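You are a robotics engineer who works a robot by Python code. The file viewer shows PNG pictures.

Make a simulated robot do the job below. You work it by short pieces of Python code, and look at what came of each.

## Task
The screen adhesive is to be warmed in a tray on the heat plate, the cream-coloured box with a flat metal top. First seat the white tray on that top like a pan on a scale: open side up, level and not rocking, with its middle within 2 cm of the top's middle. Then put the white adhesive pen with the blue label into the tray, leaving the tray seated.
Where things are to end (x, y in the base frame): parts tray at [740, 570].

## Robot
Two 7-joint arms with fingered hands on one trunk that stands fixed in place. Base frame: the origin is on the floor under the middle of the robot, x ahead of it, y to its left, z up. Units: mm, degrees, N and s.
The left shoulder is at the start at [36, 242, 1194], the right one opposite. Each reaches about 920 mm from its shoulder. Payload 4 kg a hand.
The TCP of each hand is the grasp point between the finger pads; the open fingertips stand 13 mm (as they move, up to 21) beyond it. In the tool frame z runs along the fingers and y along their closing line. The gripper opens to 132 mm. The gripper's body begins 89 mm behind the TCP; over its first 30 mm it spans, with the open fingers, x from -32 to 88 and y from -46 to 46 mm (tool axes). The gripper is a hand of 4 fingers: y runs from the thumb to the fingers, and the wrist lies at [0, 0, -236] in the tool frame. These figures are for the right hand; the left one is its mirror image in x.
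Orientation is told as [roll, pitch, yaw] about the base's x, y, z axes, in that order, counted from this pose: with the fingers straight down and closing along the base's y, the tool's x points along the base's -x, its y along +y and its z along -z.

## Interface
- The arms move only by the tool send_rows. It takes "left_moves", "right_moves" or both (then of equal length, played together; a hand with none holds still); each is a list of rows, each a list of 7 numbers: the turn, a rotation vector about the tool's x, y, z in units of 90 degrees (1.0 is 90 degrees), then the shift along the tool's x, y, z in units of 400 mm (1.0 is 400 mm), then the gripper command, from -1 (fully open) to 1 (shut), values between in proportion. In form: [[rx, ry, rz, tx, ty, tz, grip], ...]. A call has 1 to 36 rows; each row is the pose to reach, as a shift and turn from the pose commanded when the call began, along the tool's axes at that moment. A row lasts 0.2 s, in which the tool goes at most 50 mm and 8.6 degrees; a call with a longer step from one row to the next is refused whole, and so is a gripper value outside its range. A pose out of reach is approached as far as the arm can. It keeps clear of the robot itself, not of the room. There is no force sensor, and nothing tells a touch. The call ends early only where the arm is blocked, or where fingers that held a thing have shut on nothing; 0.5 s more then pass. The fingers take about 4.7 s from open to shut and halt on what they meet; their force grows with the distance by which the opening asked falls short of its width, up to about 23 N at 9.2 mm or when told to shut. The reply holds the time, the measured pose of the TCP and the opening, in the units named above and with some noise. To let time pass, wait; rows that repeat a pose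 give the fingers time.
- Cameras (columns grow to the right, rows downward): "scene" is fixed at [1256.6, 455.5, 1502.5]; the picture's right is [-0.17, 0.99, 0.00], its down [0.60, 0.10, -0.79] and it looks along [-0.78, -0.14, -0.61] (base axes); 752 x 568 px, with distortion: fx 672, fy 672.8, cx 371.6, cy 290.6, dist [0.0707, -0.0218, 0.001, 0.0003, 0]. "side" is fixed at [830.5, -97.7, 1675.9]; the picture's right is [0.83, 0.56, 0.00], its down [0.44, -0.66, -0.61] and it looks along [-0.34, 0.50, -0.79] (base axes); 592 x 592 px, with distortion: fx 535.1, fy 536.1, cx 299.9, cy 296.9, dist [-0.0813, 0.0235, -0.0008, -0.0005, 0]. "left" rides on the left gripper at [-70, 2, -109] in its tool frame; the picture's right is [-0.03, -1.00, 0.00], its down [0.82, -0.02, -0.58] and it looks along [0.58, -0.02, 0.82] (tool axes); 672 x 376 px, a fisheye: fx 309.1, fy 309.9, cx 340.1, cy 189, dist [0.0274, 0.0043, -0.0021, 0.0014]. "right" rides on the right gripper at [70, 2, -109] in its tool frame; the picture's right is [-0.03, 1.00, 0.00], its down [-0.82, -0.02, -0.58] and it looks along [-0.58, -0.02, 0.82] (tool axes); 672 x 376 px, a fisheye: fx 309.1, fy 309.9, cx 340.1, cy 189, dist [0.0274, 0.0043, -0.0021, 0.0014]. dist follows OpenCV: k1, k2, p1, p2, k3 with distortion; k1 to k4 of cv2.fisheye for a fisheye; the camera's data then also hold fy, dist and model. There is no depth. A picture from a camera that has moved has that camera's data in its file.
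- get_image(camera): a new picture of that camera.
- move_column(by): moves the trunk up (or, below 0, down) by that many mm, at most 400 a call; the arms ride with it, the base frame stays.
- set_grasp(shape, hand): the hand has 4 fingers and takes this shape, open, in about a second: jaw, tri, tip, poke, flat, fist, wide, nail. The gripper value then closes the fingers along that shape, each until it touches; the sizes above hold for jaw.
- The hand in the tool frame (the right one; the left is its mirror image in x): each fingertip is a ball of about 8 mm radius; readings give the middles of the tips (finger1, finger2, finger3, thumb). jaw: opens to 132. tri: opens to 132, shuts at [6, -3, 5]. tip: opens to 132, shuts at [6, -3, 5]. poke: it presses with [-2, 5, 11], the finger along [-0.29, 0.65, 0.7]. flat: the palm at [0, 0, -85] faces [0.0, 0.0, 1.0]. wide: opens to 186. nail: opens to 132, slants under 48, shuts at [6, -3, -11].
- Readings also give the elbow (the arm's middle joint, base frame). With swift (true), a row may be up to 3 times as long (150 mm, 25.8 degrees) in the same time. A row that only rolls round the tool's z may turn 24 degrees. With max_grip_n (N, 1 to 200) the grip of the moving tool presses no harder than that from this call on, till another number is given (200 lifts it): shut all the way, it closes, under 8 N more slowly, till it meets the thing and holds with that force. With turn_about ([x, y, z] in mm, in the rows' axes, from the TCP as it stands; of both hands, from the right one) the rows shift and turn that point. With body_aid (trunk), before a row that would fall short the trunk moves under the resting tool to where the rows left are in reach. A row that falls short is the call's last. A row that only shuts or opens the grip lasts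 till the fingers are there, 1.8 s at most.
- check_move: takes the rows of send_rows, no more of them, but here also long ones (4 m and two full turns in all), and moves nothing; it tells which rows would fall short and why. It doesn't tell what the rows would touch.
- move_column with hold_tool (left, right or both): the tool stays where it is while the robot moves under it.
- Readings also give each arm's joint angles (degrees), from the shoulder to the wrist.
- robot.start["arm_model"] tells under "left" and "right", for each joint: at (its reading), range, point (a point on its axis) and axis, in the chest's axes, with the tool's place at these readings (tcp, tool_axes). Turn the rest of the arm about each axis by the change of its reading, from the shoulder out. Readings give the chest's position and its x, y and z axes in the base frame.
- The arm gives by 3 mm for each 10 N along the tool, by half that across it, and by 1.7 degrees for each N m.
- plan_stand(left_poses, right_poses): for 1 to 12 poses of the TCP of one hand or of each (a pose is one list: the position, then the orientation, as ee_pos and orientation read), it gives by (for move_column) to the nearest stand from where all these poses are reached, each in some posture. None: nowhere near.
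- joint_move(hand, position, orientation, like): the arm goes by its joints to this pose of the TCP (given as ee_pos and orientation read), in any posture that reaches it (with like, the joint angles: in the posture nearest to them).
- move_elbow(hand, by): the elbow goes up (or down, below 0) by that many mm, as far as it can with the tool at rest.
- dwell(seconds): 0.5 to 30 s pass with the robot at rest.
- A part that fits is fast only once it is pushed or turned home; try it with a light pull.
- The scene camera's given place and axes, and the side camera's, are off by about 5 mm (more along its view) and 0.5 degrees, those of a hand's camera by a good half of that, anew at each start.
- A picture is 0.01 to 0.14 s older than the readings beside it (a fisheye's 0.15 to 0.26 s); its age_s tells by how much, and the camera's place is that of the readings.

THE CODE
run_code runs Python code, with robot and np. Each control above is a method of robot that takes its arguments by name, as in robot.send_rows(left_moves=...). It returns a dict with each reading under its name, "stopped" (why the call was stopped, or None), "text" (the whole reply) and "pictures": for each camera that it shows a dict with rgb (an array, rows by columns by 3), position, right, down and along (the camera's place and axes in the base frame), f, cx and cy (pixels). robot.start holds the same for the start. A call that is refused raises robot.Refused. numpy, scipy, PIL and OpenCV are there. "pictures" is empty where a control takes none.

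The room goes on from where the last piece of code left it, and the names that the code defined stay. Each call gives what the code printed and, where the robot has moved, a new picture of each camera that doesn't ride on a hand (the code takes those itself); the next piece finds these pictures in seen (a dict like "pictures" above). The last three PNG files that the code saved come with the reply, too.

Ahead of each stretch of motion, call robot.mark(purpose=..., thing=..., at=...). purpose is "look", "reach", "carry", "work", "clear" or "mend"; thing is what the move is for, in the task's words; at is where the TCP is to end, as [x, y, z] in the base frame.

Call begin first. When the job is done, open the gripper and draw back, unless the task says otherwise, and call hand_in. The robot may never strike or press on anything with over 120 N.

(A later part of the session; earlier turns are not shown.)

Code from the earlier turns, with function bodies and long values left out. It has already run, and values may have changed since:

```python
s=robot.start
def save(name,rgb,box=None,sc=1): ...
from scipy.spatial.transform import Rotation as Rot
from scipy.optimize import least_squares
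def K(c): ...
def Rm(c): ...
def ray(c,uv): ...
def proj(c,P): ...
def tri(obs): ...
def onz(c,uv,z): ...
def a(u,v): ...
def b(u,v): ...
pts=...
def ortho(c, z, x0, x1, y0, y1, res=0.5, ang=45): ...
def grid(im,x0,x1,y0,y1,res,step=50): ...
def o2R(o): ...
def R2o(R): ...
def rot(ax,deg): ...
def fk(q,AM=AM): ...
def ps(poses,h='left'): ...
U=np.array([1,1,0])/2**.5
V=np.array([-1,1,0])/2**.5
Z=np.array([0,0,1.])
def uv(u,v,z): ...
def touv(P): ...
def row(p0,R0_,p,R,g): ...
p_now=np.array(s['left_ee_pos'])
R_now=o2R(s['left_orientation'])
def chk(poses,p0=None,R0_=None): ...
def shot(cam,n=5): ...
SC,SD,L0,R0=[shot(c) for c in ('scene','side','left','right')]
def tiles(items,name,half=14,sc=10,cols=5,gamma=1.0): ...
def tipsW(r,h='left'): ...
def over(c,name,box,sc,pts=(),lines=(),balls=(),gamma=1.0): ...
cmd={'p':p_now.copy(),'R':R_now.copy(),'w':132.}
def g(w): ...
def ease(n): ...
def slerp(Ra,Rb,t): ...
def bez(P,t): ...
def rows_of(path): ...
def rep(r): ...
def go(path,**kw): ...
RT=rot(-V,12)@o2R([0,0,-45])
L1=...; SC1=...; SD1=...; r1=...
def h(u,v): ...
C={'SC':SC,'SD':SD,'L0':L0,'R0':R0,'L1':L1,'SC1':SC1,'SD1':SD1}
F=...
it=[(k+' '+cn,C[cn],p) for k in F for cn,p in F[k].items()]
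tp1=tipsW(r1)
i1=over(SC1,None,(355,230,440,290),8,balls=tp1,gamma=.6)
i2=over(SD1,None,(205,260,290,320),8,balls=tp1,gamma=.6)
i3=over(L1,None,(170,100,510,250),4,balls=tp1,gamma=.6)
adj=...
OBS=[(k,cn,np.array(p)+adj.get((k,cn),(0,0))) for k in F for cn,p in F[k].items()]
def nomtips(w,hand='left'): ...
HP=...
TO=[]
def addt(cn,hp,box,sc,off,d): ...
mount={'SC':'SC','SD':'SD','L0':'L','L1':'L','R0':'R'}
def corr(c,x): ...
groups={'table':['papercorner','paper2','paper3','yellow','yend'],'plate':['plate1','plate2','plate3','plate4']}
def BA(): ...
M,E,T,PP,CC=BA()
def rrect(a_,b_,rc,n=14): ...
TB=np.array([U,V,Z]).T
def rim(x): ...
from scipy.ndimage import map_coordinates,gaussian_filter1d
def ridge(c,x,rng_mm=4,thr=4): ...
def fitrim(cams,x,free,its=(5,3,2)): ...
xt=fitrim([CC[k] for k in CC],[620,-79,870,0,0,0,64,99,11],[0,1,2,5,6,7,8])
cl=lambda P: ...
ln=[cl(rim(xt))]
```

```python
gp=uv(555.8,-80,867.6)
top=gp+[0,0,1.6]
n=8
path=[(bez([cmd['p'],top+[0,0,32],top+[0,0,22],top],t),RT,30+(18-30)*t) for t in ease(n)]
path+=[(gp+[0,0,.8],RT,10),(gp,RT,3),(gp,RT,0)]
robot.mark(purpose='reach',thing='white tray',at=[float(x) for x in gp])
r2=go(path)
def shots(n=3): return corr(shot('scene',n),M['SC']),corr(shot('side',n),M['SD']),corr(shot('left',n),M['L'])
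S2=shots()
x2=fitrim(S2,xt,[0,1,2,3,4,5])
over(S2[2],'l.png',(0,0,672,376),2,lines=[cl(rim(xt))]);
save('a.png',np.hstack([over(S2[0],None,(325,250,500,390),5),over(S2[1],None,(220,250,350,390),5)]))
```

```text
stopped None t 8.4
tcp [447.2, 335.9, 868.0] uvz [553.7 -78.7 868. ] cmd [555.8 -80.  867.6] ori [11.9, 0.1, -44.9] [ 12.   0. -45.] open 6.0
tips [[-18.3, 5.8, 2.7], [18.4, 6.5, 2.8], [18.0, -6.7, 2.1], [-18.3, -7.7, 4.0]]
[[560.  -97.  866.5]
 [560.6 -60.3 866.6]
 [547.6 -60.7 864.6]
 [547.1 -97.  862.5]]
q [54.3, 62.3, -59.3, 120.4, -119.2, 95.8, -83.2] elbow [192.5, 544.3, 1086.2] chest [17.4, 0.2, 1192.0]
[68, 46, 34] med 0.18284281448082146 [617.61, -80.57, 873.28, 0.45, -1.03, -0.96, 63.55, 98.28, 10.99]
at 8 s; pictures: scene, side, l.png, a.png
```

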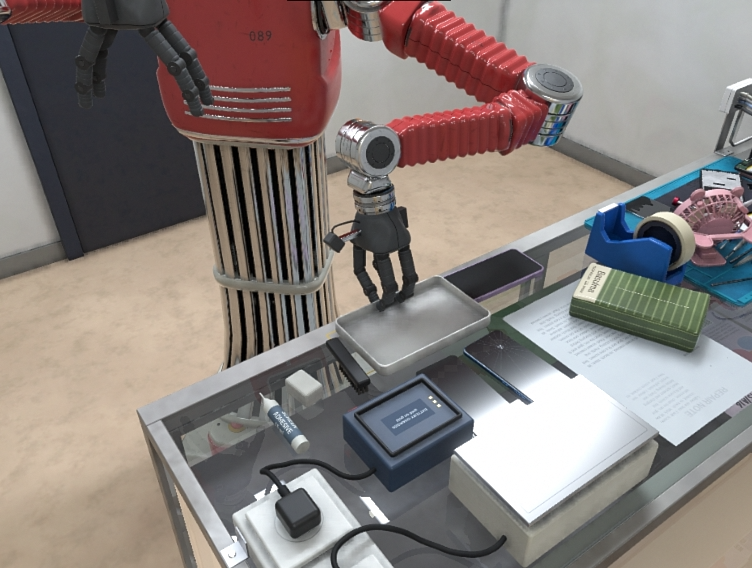

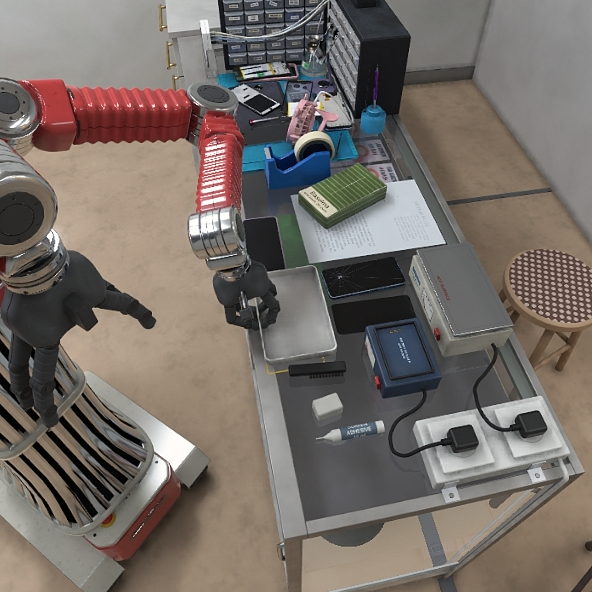

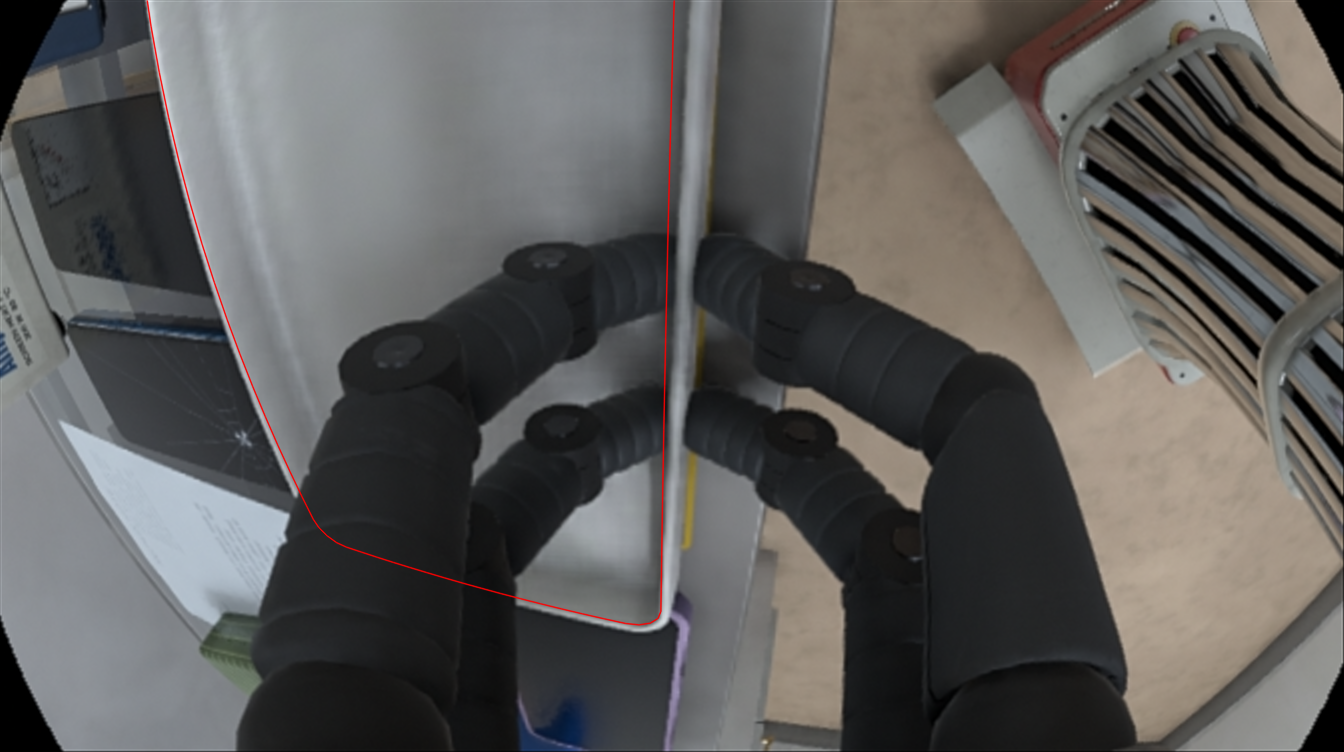

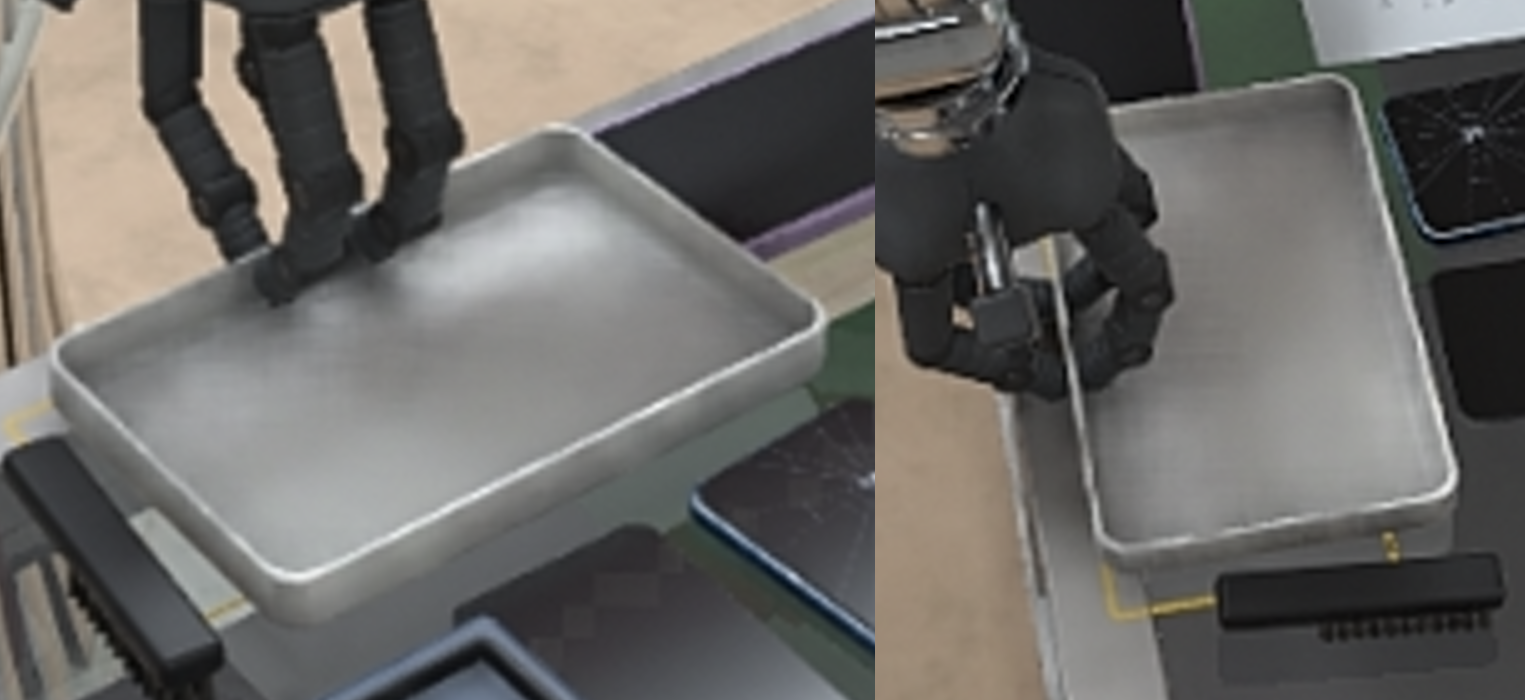

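```python
PC=touv(np.mean([PP['plate%d'%i] for i in (1,2,3,4)],0));print(PC)
dest=uv(PC[0]-64.2,PC[1],867.6+76.4)
robot.mark(purpose='carry',thing='white tray',at=[float(x) for x in dest])
p0=cmd['p'].copy()
r3=go([(p0+np.array([0,0,45])*t-V*2*t,RT,0) for t in ease(6)])
S3=shots()
x3=x2.copy();x3[:3]+=touv(r3['left_ee_pos'])-touv(r2['left_ee_pos'])
x3=fitrim(S3,x3,[0,1,2,3,4,5],its=(8,5,3,2))
ln=[cl(rim(x3))]
over(S3[2],'l.png',(0,0,672,376),2,lines=ln);
save('a.png',np.hstack([over(S3[0],None,(325,230,500,370),5,lines=ln),over(S3[1],None,(220,230,350,370),5,lines=ln)]))
```

```text
[ 925.6 -125.2  926.5]
stopped None t 9.9
tcp [449.7, 334.2, 913.2] uvz [554.3 -81.7 913.2] cmd [555.8 -82.  912.6] ori [11.8, 0.1, -44.9] [ 12.   0. -45.] open 6.0
tips [[-18.3, 5.8, 2.7], [18.4, 6.5, 2.8], [18.0, -6.7, 2.1], [-18.3, -7.7, 4.0]]
[[ 560.6 -100.   911.7]
 [ 561.2  -63.3  911.8]
 [ 548.1  -63.7  909.8]
 [ 547.6 -100.   907.7]]
q [58.7, 62.2, -56.7, 121.8, -114.4, 101.1, -83.2] elbow [198.5, 540.6, 1099.6] chest [17.4, 0.2, 1192.0]
[61, 51, 32] med 0.20766300973343116 [618.7, -84.45, 919.46, 0.52, -1.12, -0.83, 63.55, 98.28, 10.99]
at 10 s; pictures: scene, side, l.png, a.png
```

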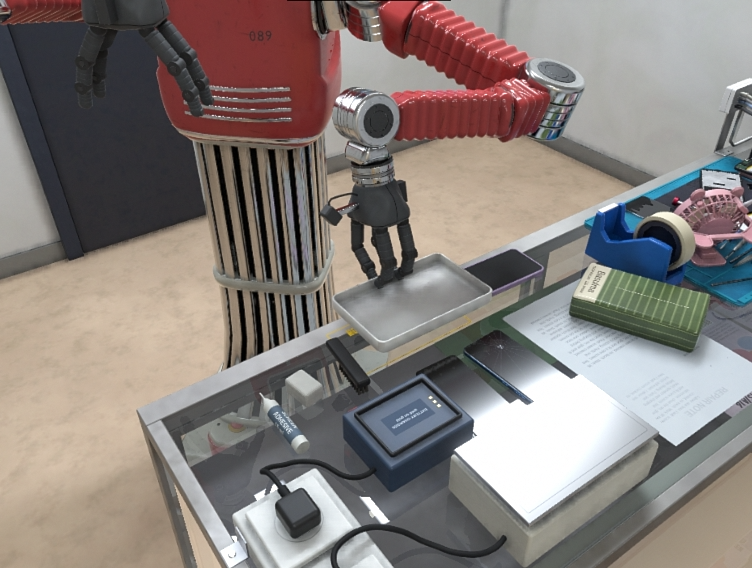

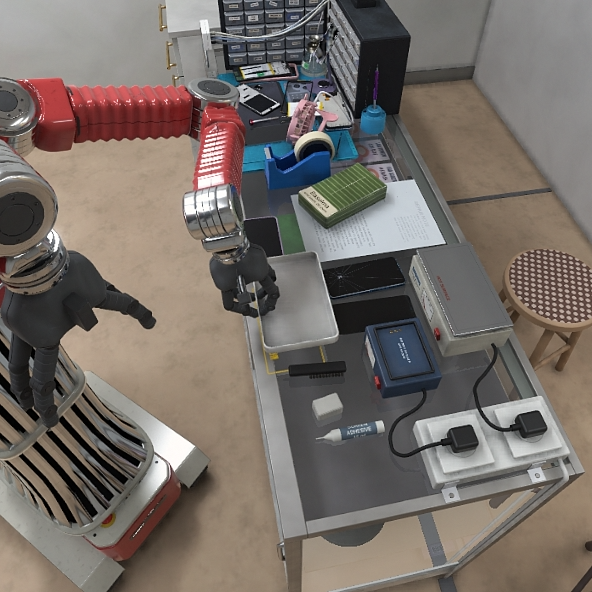

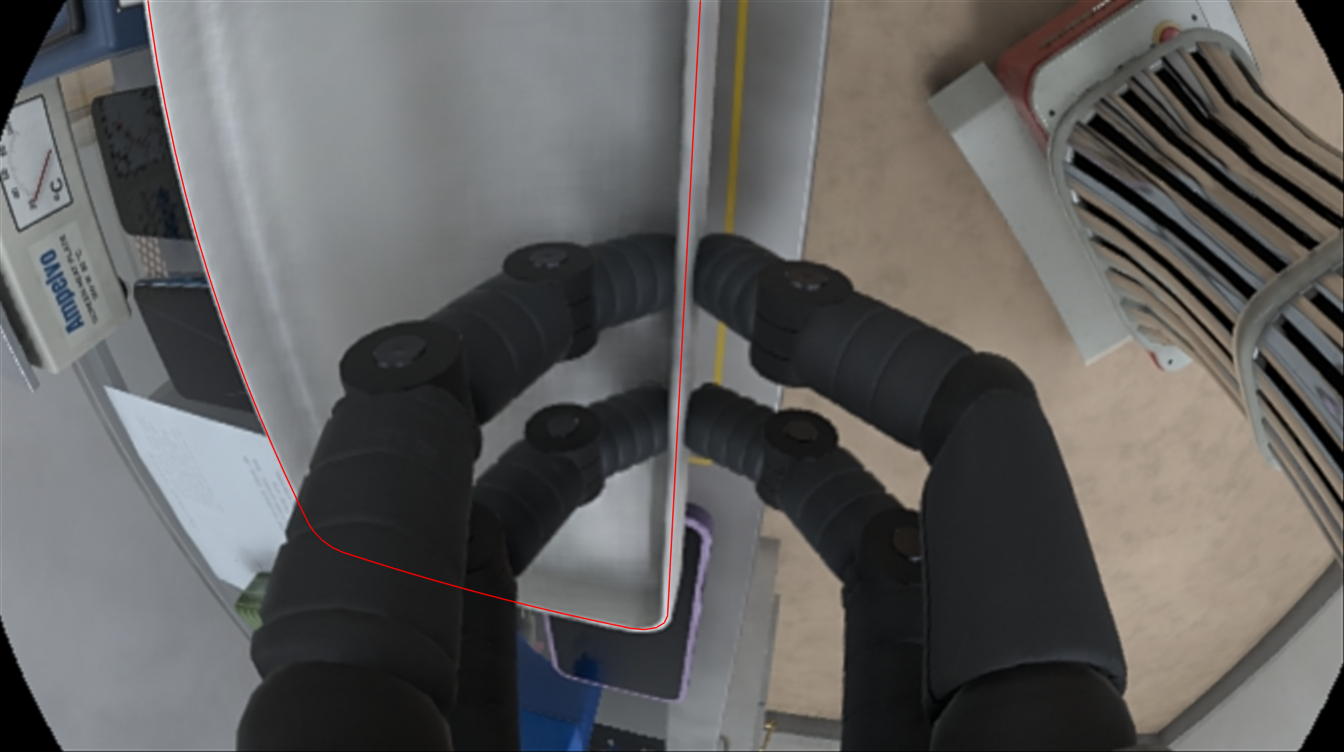

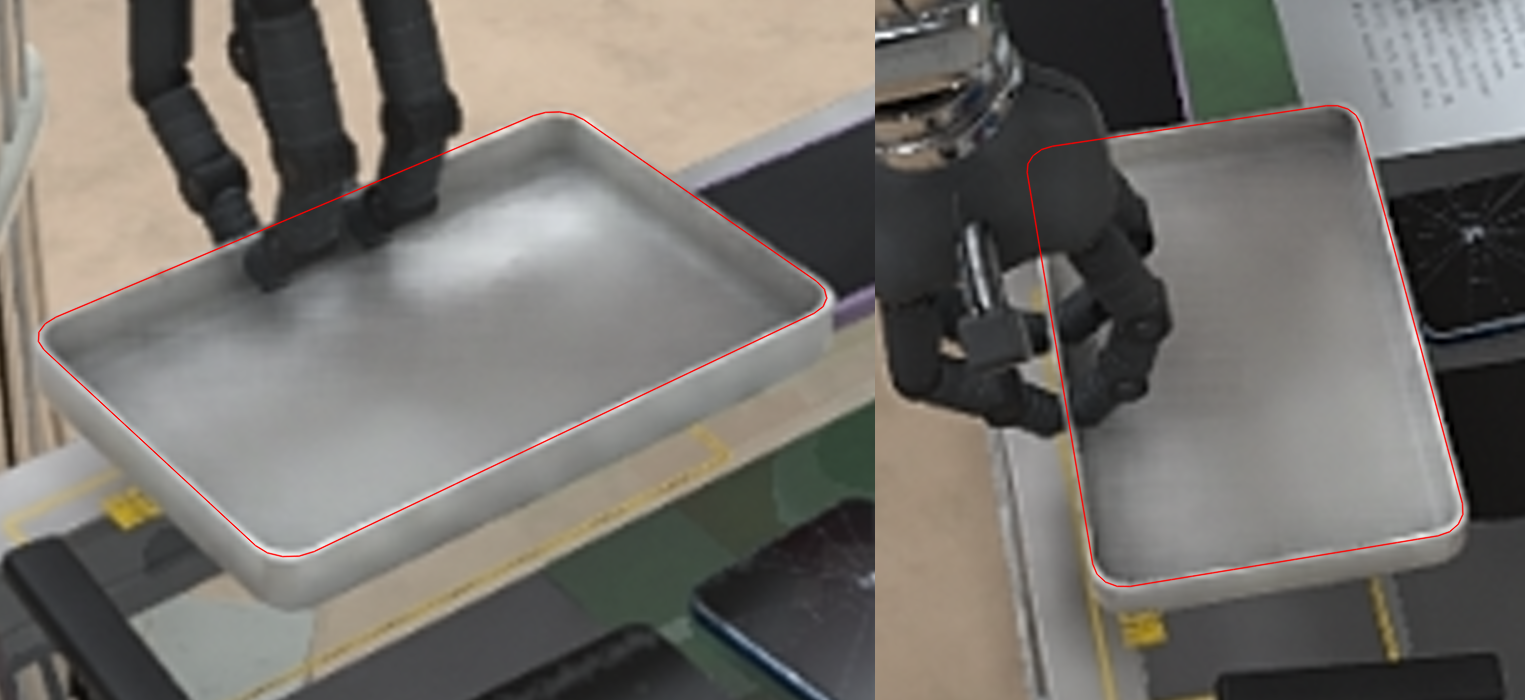

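```python
def Rtray(x): return TB@Rot.from_rotvec(np.radians(x[3:6])).as_matrix()@TB.T
dR=rot(Z,-.2)@Rtray(x3).T
off=cmd['p']-uv(*x3[:3])
RP=dR@cmd['R'];dest=uv(PC[0],PC[1],PC[2]+22)+dR@off
hov=dest+[0,0,12]
p0=cmd['p'].copy()
path=[(bez([p0,p0+[0,0,105]+U*25,hov+[0,0,50]-U*30,hov],t),slerp(cmd['R'],RP,t),0) for t in ease(18)]
print(np.array([touv(p-off)+[65,0,-22] for p,_,_ in path]))
c=robot.check_move(left_moves=rows_of(path+[(dest,RP,0)]));print(c['text'])
if 'every row' in c['text']:
    robot.mark(purpose='carry',thing='white tray',at=[float(x) for x in dest])
    r4=go(path)
    S4=shots()
    x4=x3.copy();x4[:6]=[PC[0],PC[1],PC[2]+34,0,0,-.2]
    x4=fitrim(S4,x4,[0,1,2,3,4,5],its=(6,4,3,2))
    ln=[cl(rim(x4))]
    over(S4[2],'l.png',(0,0,672,376),2,lines=ln);
    save('a.png',np.hstack([over(S4[0],None,(430,330,700,560),3.5,lines=ln),over(S4[1],None,(395,190,545,391.25),4,lines=ln)]))
```

```text
[[ 684.3  -84.5  899.8]
 [ 686.6  -84.6  906.6]
 [ 691.6  -85.   917. ]
 [ 701.1  -86.   929.6]
 [ 716.2  -87.9  942.9]
 [ 738.   -90.9  955.4]
 [ 766.   -95.   965.7]
 [ 799.2  -99.8  973. ]
 [ 835.2 -105.2  976.7]
 [ 871.3 -110.5  977. ]
 [ 904.8 -115.4  974.1]
 [ 933.4 -119.4  969. ]
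 [ 955.7 -122.4  962.5]
 [ 971.6 -124.4  955.6]
 [ 981.6 -125.4  949.3]
 [ 987.2 -125.8  944.2]
 [ 989.8 -125.9  940.9]
 [ 990.5 -125.9  939.7]]
every row is in reach
left fingertips at the last pose, as now bent (base frame): [[713.0, 514.0, 942.0], [688.0, 539.0, 942.0], [679.0, 531.0, 940.0], [704.0, 505.0, 940.0]]
stopped None t 13.7
tcp [695.4, 521.9, 953.6] uvz [ 860.8 -122.7  953.6] cmd [ 862.6 -123.5  954.9] ori [10.9, -0.4, -44.4] [ 10.9  -0.5 -44.4] open 5.6
tips [[-18.3, 5.8, 2.7], [18.4, 6.5, 2.8], [18.0, -6.7, 2.1], [-18.3, -7.7, 4.0]]
[[ 867.2 -140.9  952.2]
 [ 867.5 -104.2  952. ]
 [ 854.4 -104.8  950.1]
 [ 854.1 -141.1  948.3]]
q [85.7, 34.1, -60.0, 29.4, -122.0, 87.3, -142.3] elbow [343.6, 419.3, 1165.3] chest [17.7, 0.2, 1192.0]
[55, 51, 29] med 0.29028737615259165 [925.85, -125.15, 961.5, 0.14, -0.94, -0.1, 63.55, 98.28, 10.99]
at 14 s; pictures: scene, side, l.png, a.png
```

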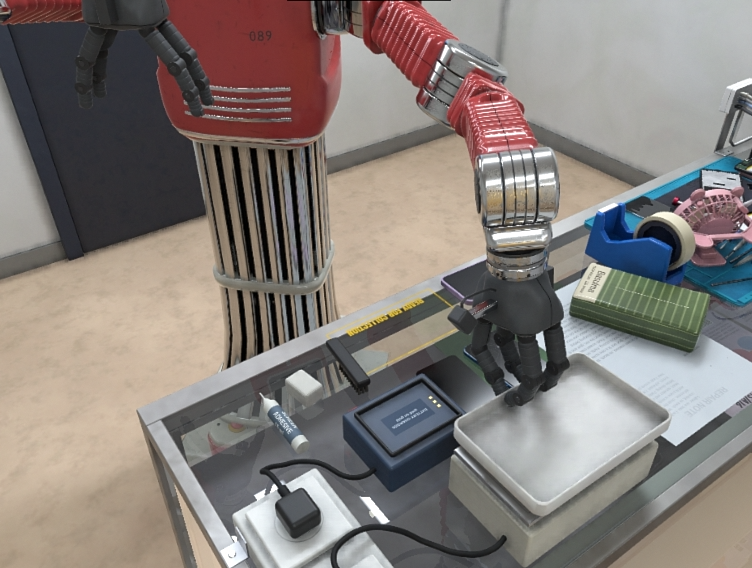

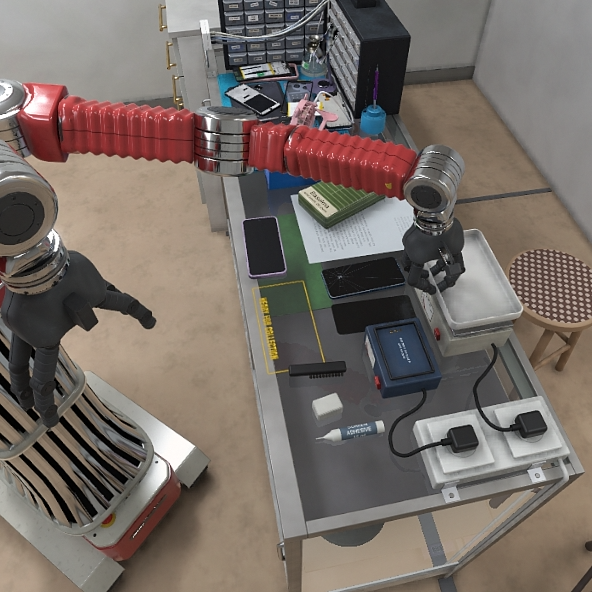

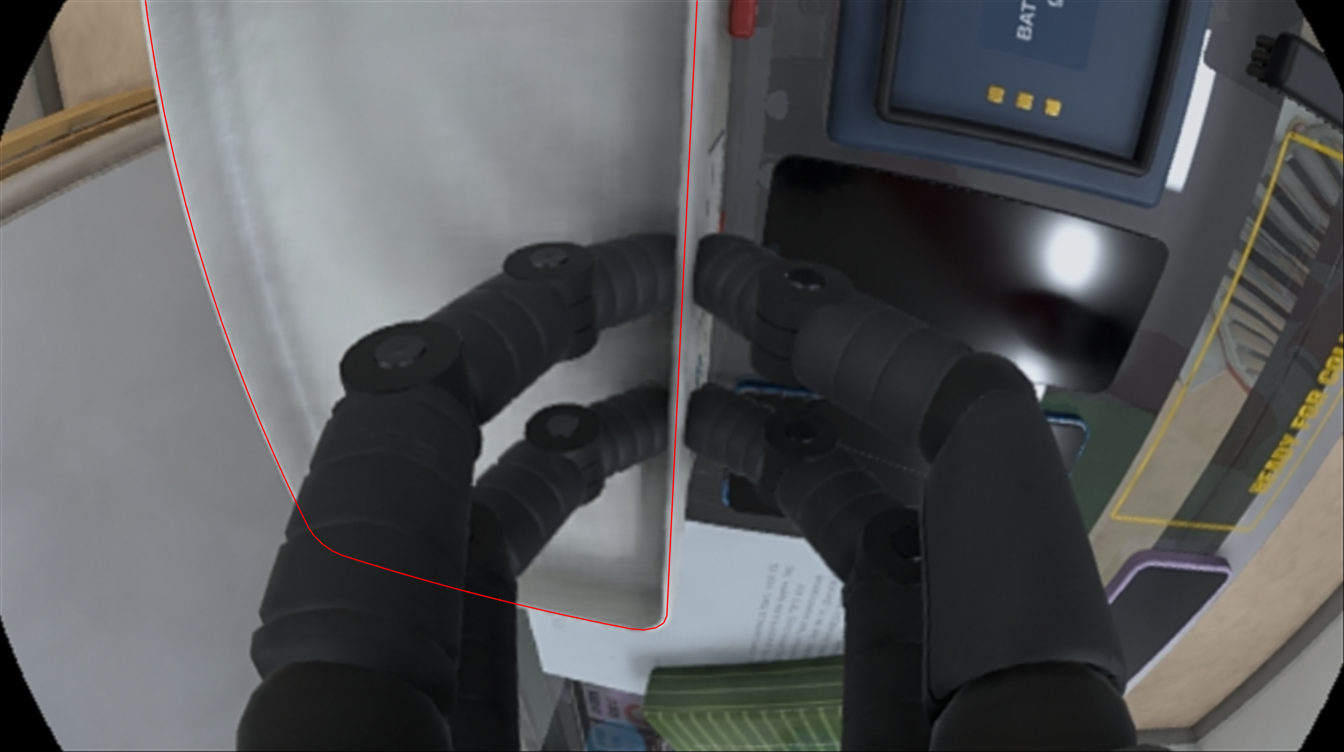

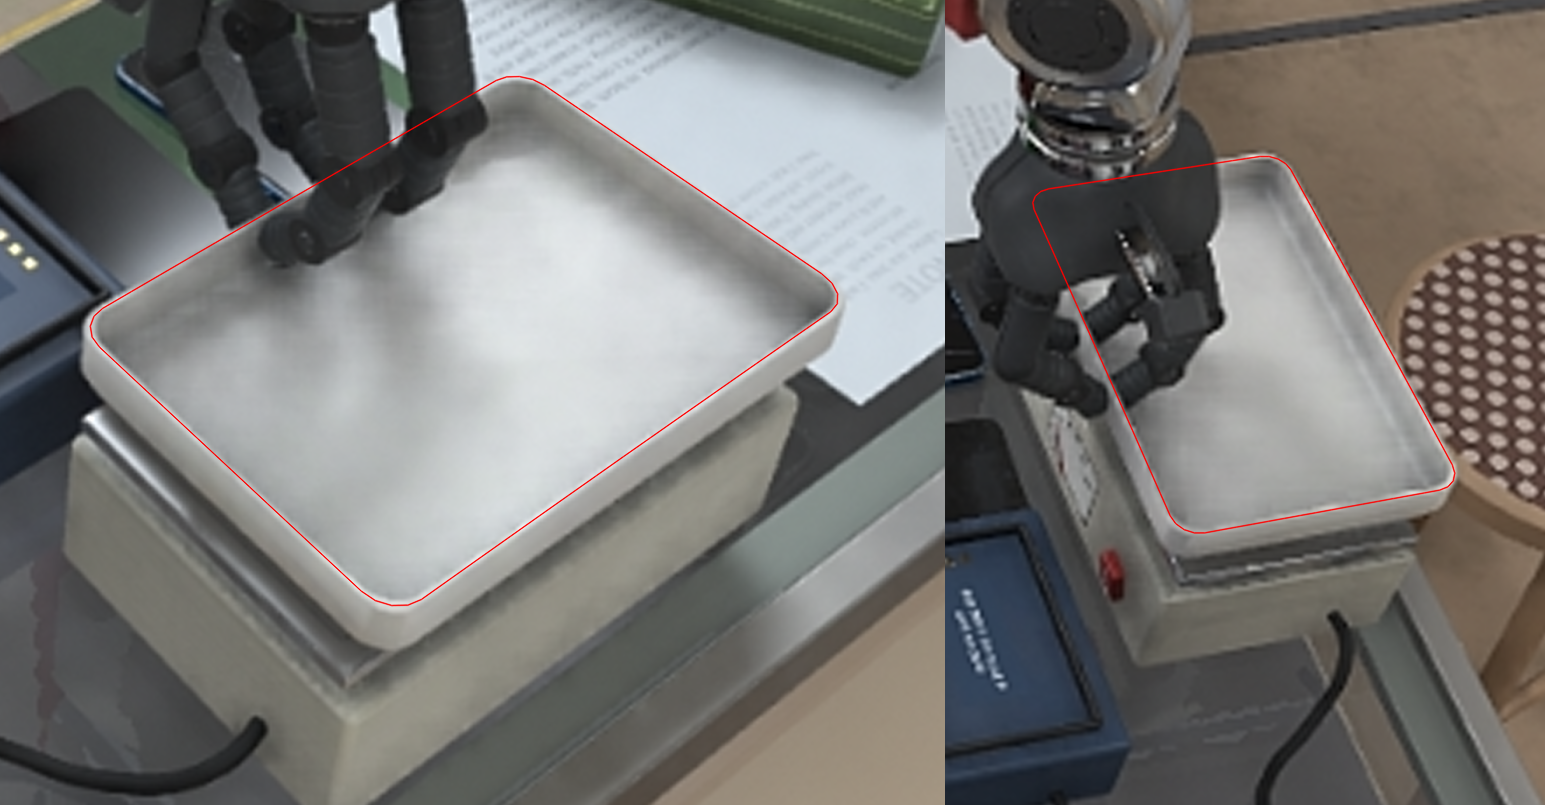

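```python
xa=fitrim(S4[:2],x4,[0,1,2,3,4,5],its=(3,2,2))
xb=fitrim(S4[:2],x4,[0,1,2,3,4,5,6,7],its=(3,2,2))
xc=fitrim([CC['SC'],CC['SD']],xt,[0,1,2,3,4,5,6,7],its=(3,2,2))
xd=fitrim(S3[:2],x3,[0,1,2,3,4,5,6,7],its=(3,2,2))
def cyl(c,A,B,r):
    ax=(B-A)/np.linalg.norm(B-A);n=np.cross(ax,(A+B)/2-c['position']);n/=np.linalg.norm(n);m=np.cross(ax,n)
    t=np.linspace(0,2*np.pi,40);ring=r*(np.outer(np.cos(t),n)+np.outer(np.sin(t),m))
    return [np.linspace(A+n*r,B+n*r,10),np.linspace(A-n*r,B-n*r,10),A+ring,B+ring]
A=uv(636,-330.5,860);B=uv(723,-331.5,861)
save('a.png',np.hstack([over(S4[0],None,(245,380,325,465),9,lines=cyl(S4[0],A,B,11),pts=[PP['pentip']]),over(S4[1],None,(310,390,395,475),9,lines=cyl(S4[1],A,B,11),pts=[PP['pentip']])]))
```

```text
[55, 51] med 0.2032778049611942 [925.47, -124.47, 960.52, 0.23, -0.86, -0.25, 63.55, 98.28, 10.99]
[57, 52] med 0.15915762838079617 [925.37, -123.95, 960.24, -0.15, -0.99, -0.12, 63.72, 99.09, 10.99]
[54, 70] med 0.09468829223099351 [620.36, -79.95, 871.96, -0.14, 0.04, 0.03, 63.43, 98.44, 10.99]
[61, 52] med 0.09904026035829647 [618.53, -84.13, 918.98, 0.23, -1.23, -0.82, 63.51, 98.71, 10.99]
at 14 s; pictures: a.png
```

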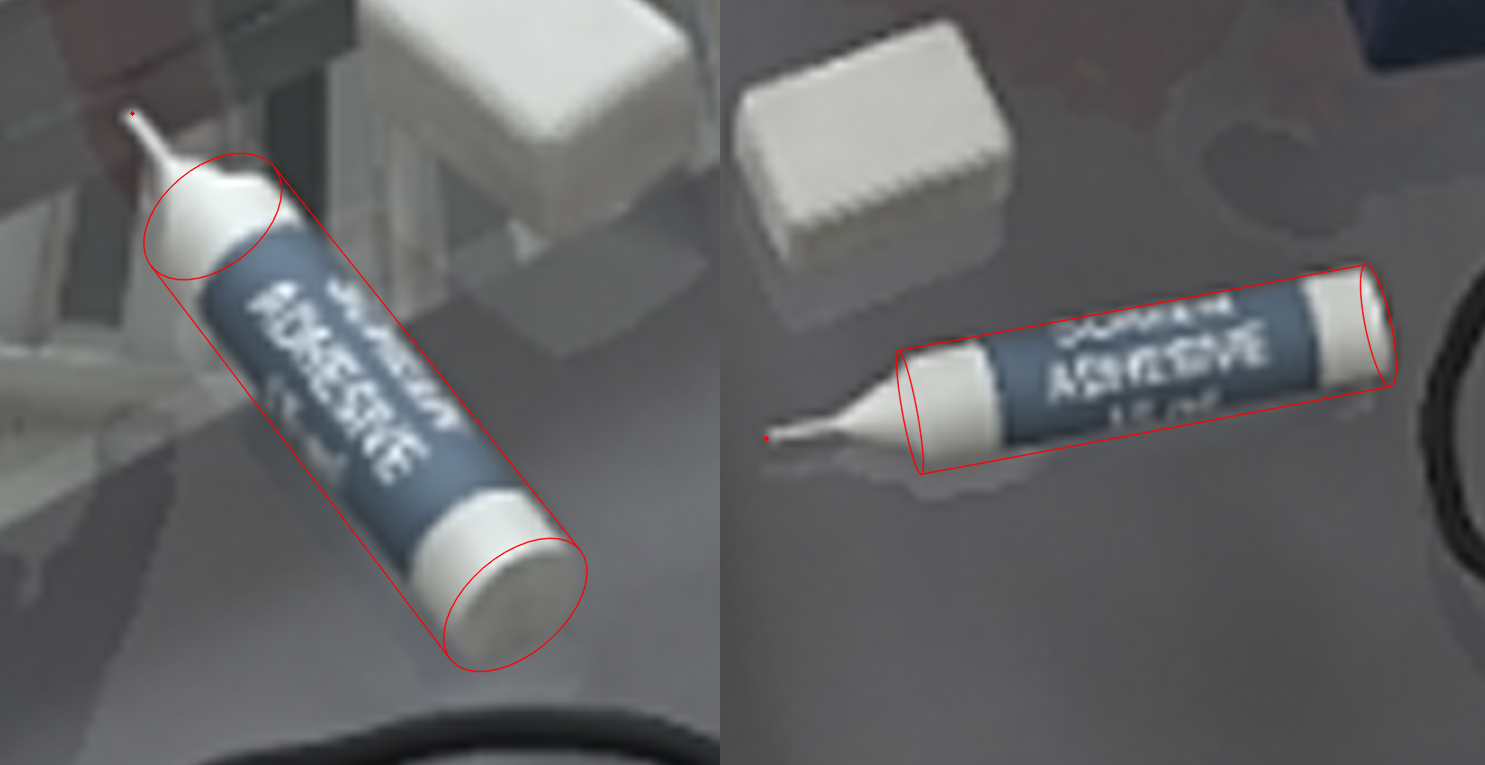

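```python
p0=cmd['p'].copy();R0_=cmd['R'].copy();RD=rot(V,.7)@R0_
dest=p0+[0,0,-11.3]-V*.7
robot.mark(purpose='carry',thing='white tray',at=[float(x) for x in dest])
r5=go([(p0+(dest-p0)*t,slerp(R0_,RD,t),0) for t in ease(5)])
S5=shots()
x5=x4.copy();x5[2]-=12.5;x5[4]=0
x5=fitrim(S5[:2],x5,[0,1,2,3,4,5,6,7],its=(4,3,2))
f1=lambda u,v:(245+u/9,380+v/9);f2=lambda u,v:(310+(u-720)/9,390+v/9)
print('block',touv(tri([(S4[0],f1(548,140)),(S4[1],f2(1010,140))])[0]),touv(tri([(S4[0],f1(692,48)),(S4[1],f2(948,20))])[0]))
ln=[cl(rim(x5))]
save('a.png',np.hstack([over(S5[0],None,(430,330,700,560),3.5),over(S5[1],None,(395,190,545,391.25),4)]))
```

```text
stopped None t 15.2
tcp [698.0, 521.9, 944.1] uvz [ 862.6 -124.5  944.1] cmd [ 862.6 -124.2  943.6] ori [10.1, -0.4, -44.3] [ 10.2  -0.5 -44.4] open 5.6
tips [[-18.3, 5.8, 2.7], [18.4, 6.5, 2.8], [18.0, -6.7, 2.1], [-18.3, -7.7, 4.0]]
[[ 869.  -142.8  942.6]
 [ 869.3 -106.1  942.4]
 [ 856.2 -106.6  940.7]
 [ 855.9 -142.9  938.9]]
q [86.1, 31.9, -60.1, 24.3, -121.8, 86.0, -144.7] elbow [350.6, 405.3, 1165.8] chest [17.8, 0.0, 1192.0]
[53, 50] med 0.1414492294858289 [925.7, -125.98, 948.98, -0.01, -0.11, -0.24, 63.68, 98.97, 10.99]
block [ 663.8 -289.5  874.5] [ 658.7 -262.5  872.6]
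at 15 s; pictures: scene, side, a.png
```

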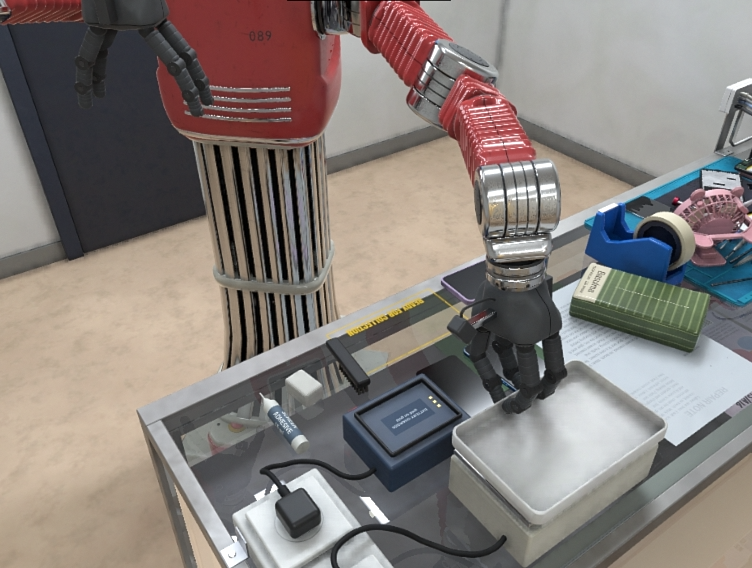

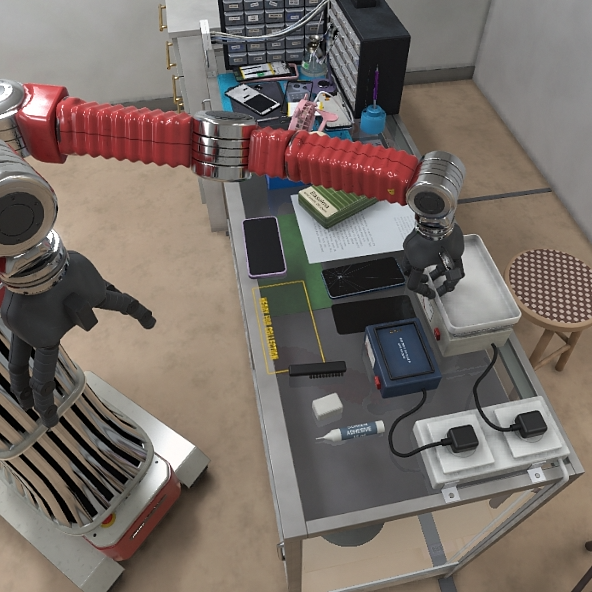

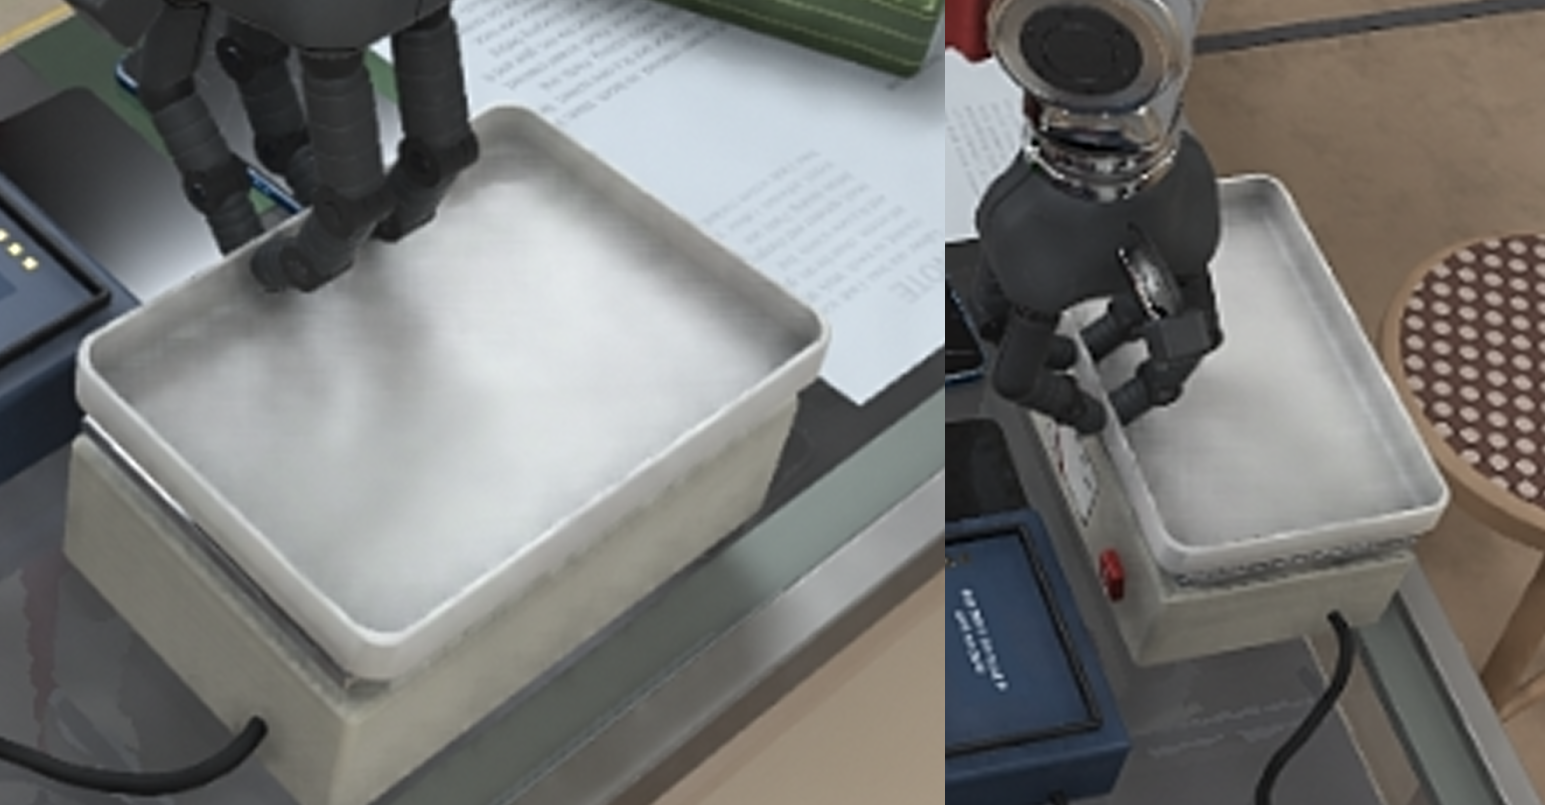

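```python
# finger geometry from the hand camera (opening 30)
c=CC['L1'];p1,R1,_=HP['l1']
for nm,px,xx in (('f distal',(468,262),-26.5),('f mid',(332,364),-28),('t distal',(880,282),-26.5),('f2 distal',(495,427),9.5),('f3 distal',(868,434),9.5),('t mid',(1030,420),-18)):
    o=R1.T@(c['position']-p1);d=R1.T@ray(c,h(*px));print(nm,o+d*(xx-o[0])/d[0])
RG=rot(-U,7)@o2R([0,0,44.3])
pg=uv(694,-330.2,868.2);pre2=pg+[0,0,50]
p0=cmd['p'].copy();R0_=cmd['R'].copy()
up=p0+[0,0,30]-U*1.5
rel=[(p0,R0_,24)]+[(p0+(up-p0)*t,R0_,24) for t in (.15,.5,1)]
n=17
sw=[(bez([up,up+[0,0,30]-U*20,pre2+[0,0,85]+V*10,pre2],t),slerp(R0_,RG,t),24+10*min(1,2*t)) for t in ease(n)]
c=robot.check_move(left_moves=rows_of(rel+sw+[(pg,RG,34)]));print(c['text'])
if 'every row' in c['text']:
    robot.mark(purpose='clear',thing='white tray',at=[float(x) for x in up])
    r6=go(rel)
    if r6['stopped'] is None and r6['left_opening']>18:
        robot.mark(purpose='reach',thing='white adhesive pen',at=[float(x) for x in pg])
        r7=go(sw)
        S7=shots()
        x7=fitrim(S7[:2],x5,[0,1,2,3,4,5,6,7],its=(4,3,2))
        A=uv(640,-330.5,860);B=uv(723,-331.5,860.5)
        over(S7[2],'l.png',(0,0,672,376),2,lines=cyl(S7[2],A,B,10.3),pts=[PP['pentip'],uv(663.8,-289.5,874.5)]);
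```

```text
f distal [-26.5  37.3 -13.4]
f mid [-28.   46.  -46.5]
t distal [-26.5 -31.  -17.5]
f2 distal [  9.5  37.7 -13.1]
f3 distal [  9.5 -37.4 -12.9]
t mid [-18.  -49.9 -42.5]
every row is in reach
left fingertips at the last pose, as now bent (base frame): [[732.0, 274.0, 865.0], [706.0, 249.0, 865.0], [715.0, 240.0, 866.0], [741.0, 264.0, 867.0]]
stopped None t 17.4
tcp [695.3, 521.0, 974.3] uvz [ 860.1 -123.2  974.3] cmd [ 861.1 -124.2  973.6] ori [10.2, -0.4, -44.3] [ 10.2  -0.5 -44.4] open 24.2
tips [[-18.1, 20.9, 5.0], [18.3, 19.9, 5.1], [18.0, -20.2, 4.5], [-18.3, -20.1, 4.2]]
[[ 881.7 -141.1  973.2]
 [ 880.3 -104.7  972.7]
 [ 840.8 -105.5  966.2]
 [ 841.2 -141.8  966.7]]
q [88.2, 33.3, -60.5, 27.2, -121.6, 89.2, -143.7] elbow [347.7, 416.9, 1177.6] chest [17.3, 0.3, 1192.0]
stopped None t 21.3
tcp [722.9, 256.9, 919.2] uvz [ 692.8 -329.5  919.2] cmd [ 694.  -330.2  918.2] ori [-7.1, 0.1, 44.3] [-7.  -0.1 44.3] open 33.9
tips [[-17.6, 25.3, 5.6], [17.2, 25.3, 5.1], [17.9, -24.3, 5.3], [-18.0, -25.1, 4.3]]
[[ 710.7 -305.3  910.5]
 [ 675.9 -304.8  911. ]
 [ 674.6 -354.1  917. ]
 [ 710.5 -355.2  918. ]]
q [79.6, 15.9, -49.7, 34.6, -123.9, 91.9, -34.3] elbow [375.5, 319.9, 1129.3] chest [17.8, 0.4, 1194.4]
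[65, 66] med 0.1390119518208713 [925.59, -125.98, 948.72, -0.05, 0.04, -0.32, 63.67, 98.91, 10.99]
at 21 s; pictures: scene, side, l.png
```

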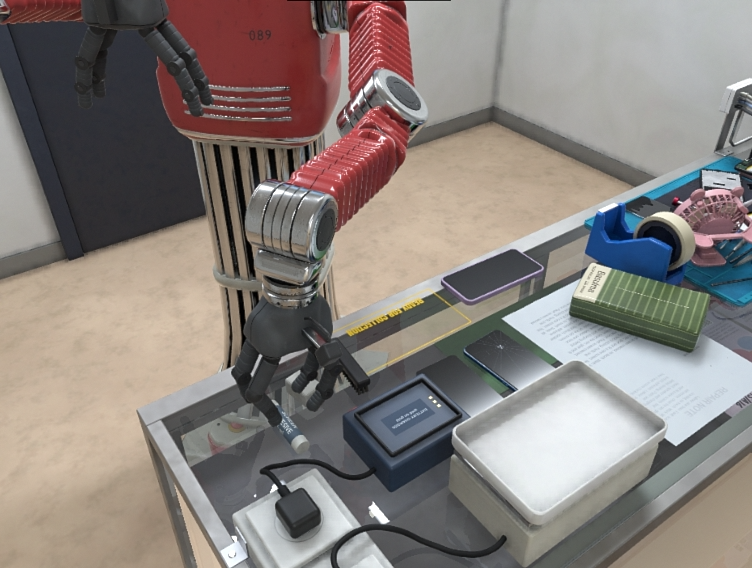

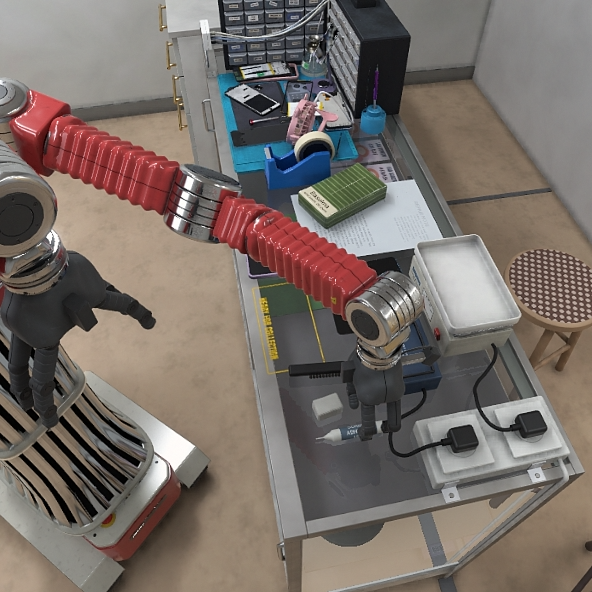

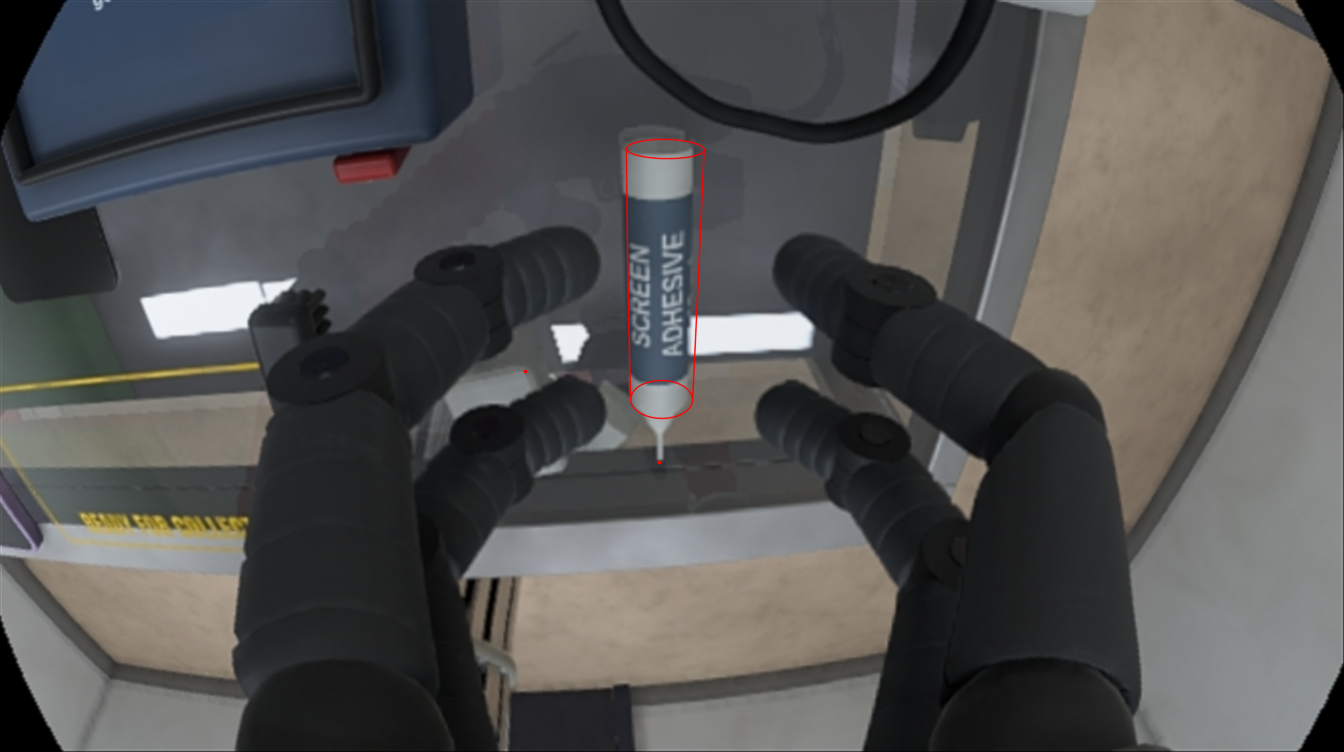

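```python
print('cable',[touv(onz(S7[2],h(*p),858)) for p in ((700,100),(760,125),(830,133),(900,118))])
RG2=rot(-U,6.2)@o2R([0,0,45])
pg=uv(695,-329.9,866.0)
p0=cmd['p'].copy();R0_=cmd['R'].copy()
path=[(bez([p0,pg+[0,0,25],pg],t),slerp(R0_,RG2,t),34-5*t) for t in ease(7)]
path+=[(pg,RG2,0)]
c=robot.check_move(left_moves=rows_of(path));print(c['text'])
if 'every row' in c['text']:
    robot.mark(purpose='reach',thing='white adhesive pen',at=[float(x) for x in pg])
    r8=go(path,max_grip_n=9)
    S8=shots()
    A=uv(640,-330,859);B=uv(723,-330,859)
    over(S8[2],'l.png',(0,0,672,376),2,lines=cyl(S8[2],A,B,9),pts=[PP['pentip']]);
    save('a.png',np.hstack([over(S8[0],None,(235,370,335,470),7,lines=cyl(S8[0],A,B,9)),over(S8[1],None,(305,380,405,480),7,lines=cyl(S8[1],A,B,9))]))
```

```text
cable [array([ 735.6, -340.8,  858. ]), array([ 728.9, -357.5,  858. ]), array([ 727.3, -377.9,  858. ]), array([ 733., -399.,  858.])]
every row is in reach
left fingertips at the last pose, as now bent (base frame): [[719.0, 288.0, 858.0], [693.0, 263.0, 859.0], [729.0, 227.0, 864.0], [754.0, 253.0, 864.0]]
stopped None t 24.3
tcp [724.1, 258.8, 866.0] uvz [ 695. -329.  866.] cmd [ 695.  -329.9  866. ] ori [-6.1, 0.2, 44.9] [-6.2  0.  45. ] open 15.2
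tips [[-18.0, 12.6, 5.8], [18.1, 14.5, 5.1], [17.8, -14.6, 4.9], [-17.7, -16.0, 4.7]]
[[ 713.  -317.1  858.8]
 [ 676.9 -315.1  859.5]
 [ 677.2 -344.   862.7]
 [ 712.7 -345.5  863. ]]
q [77.8, 13.0, -51.2, 26.9, -124.3, 86.0, -36.9] elbow [375.9, 298.2, 1117.2] chest [17.8, 0.3, 1194.3]
at 24 s; pictures: scene, side, l.png, a.png
```

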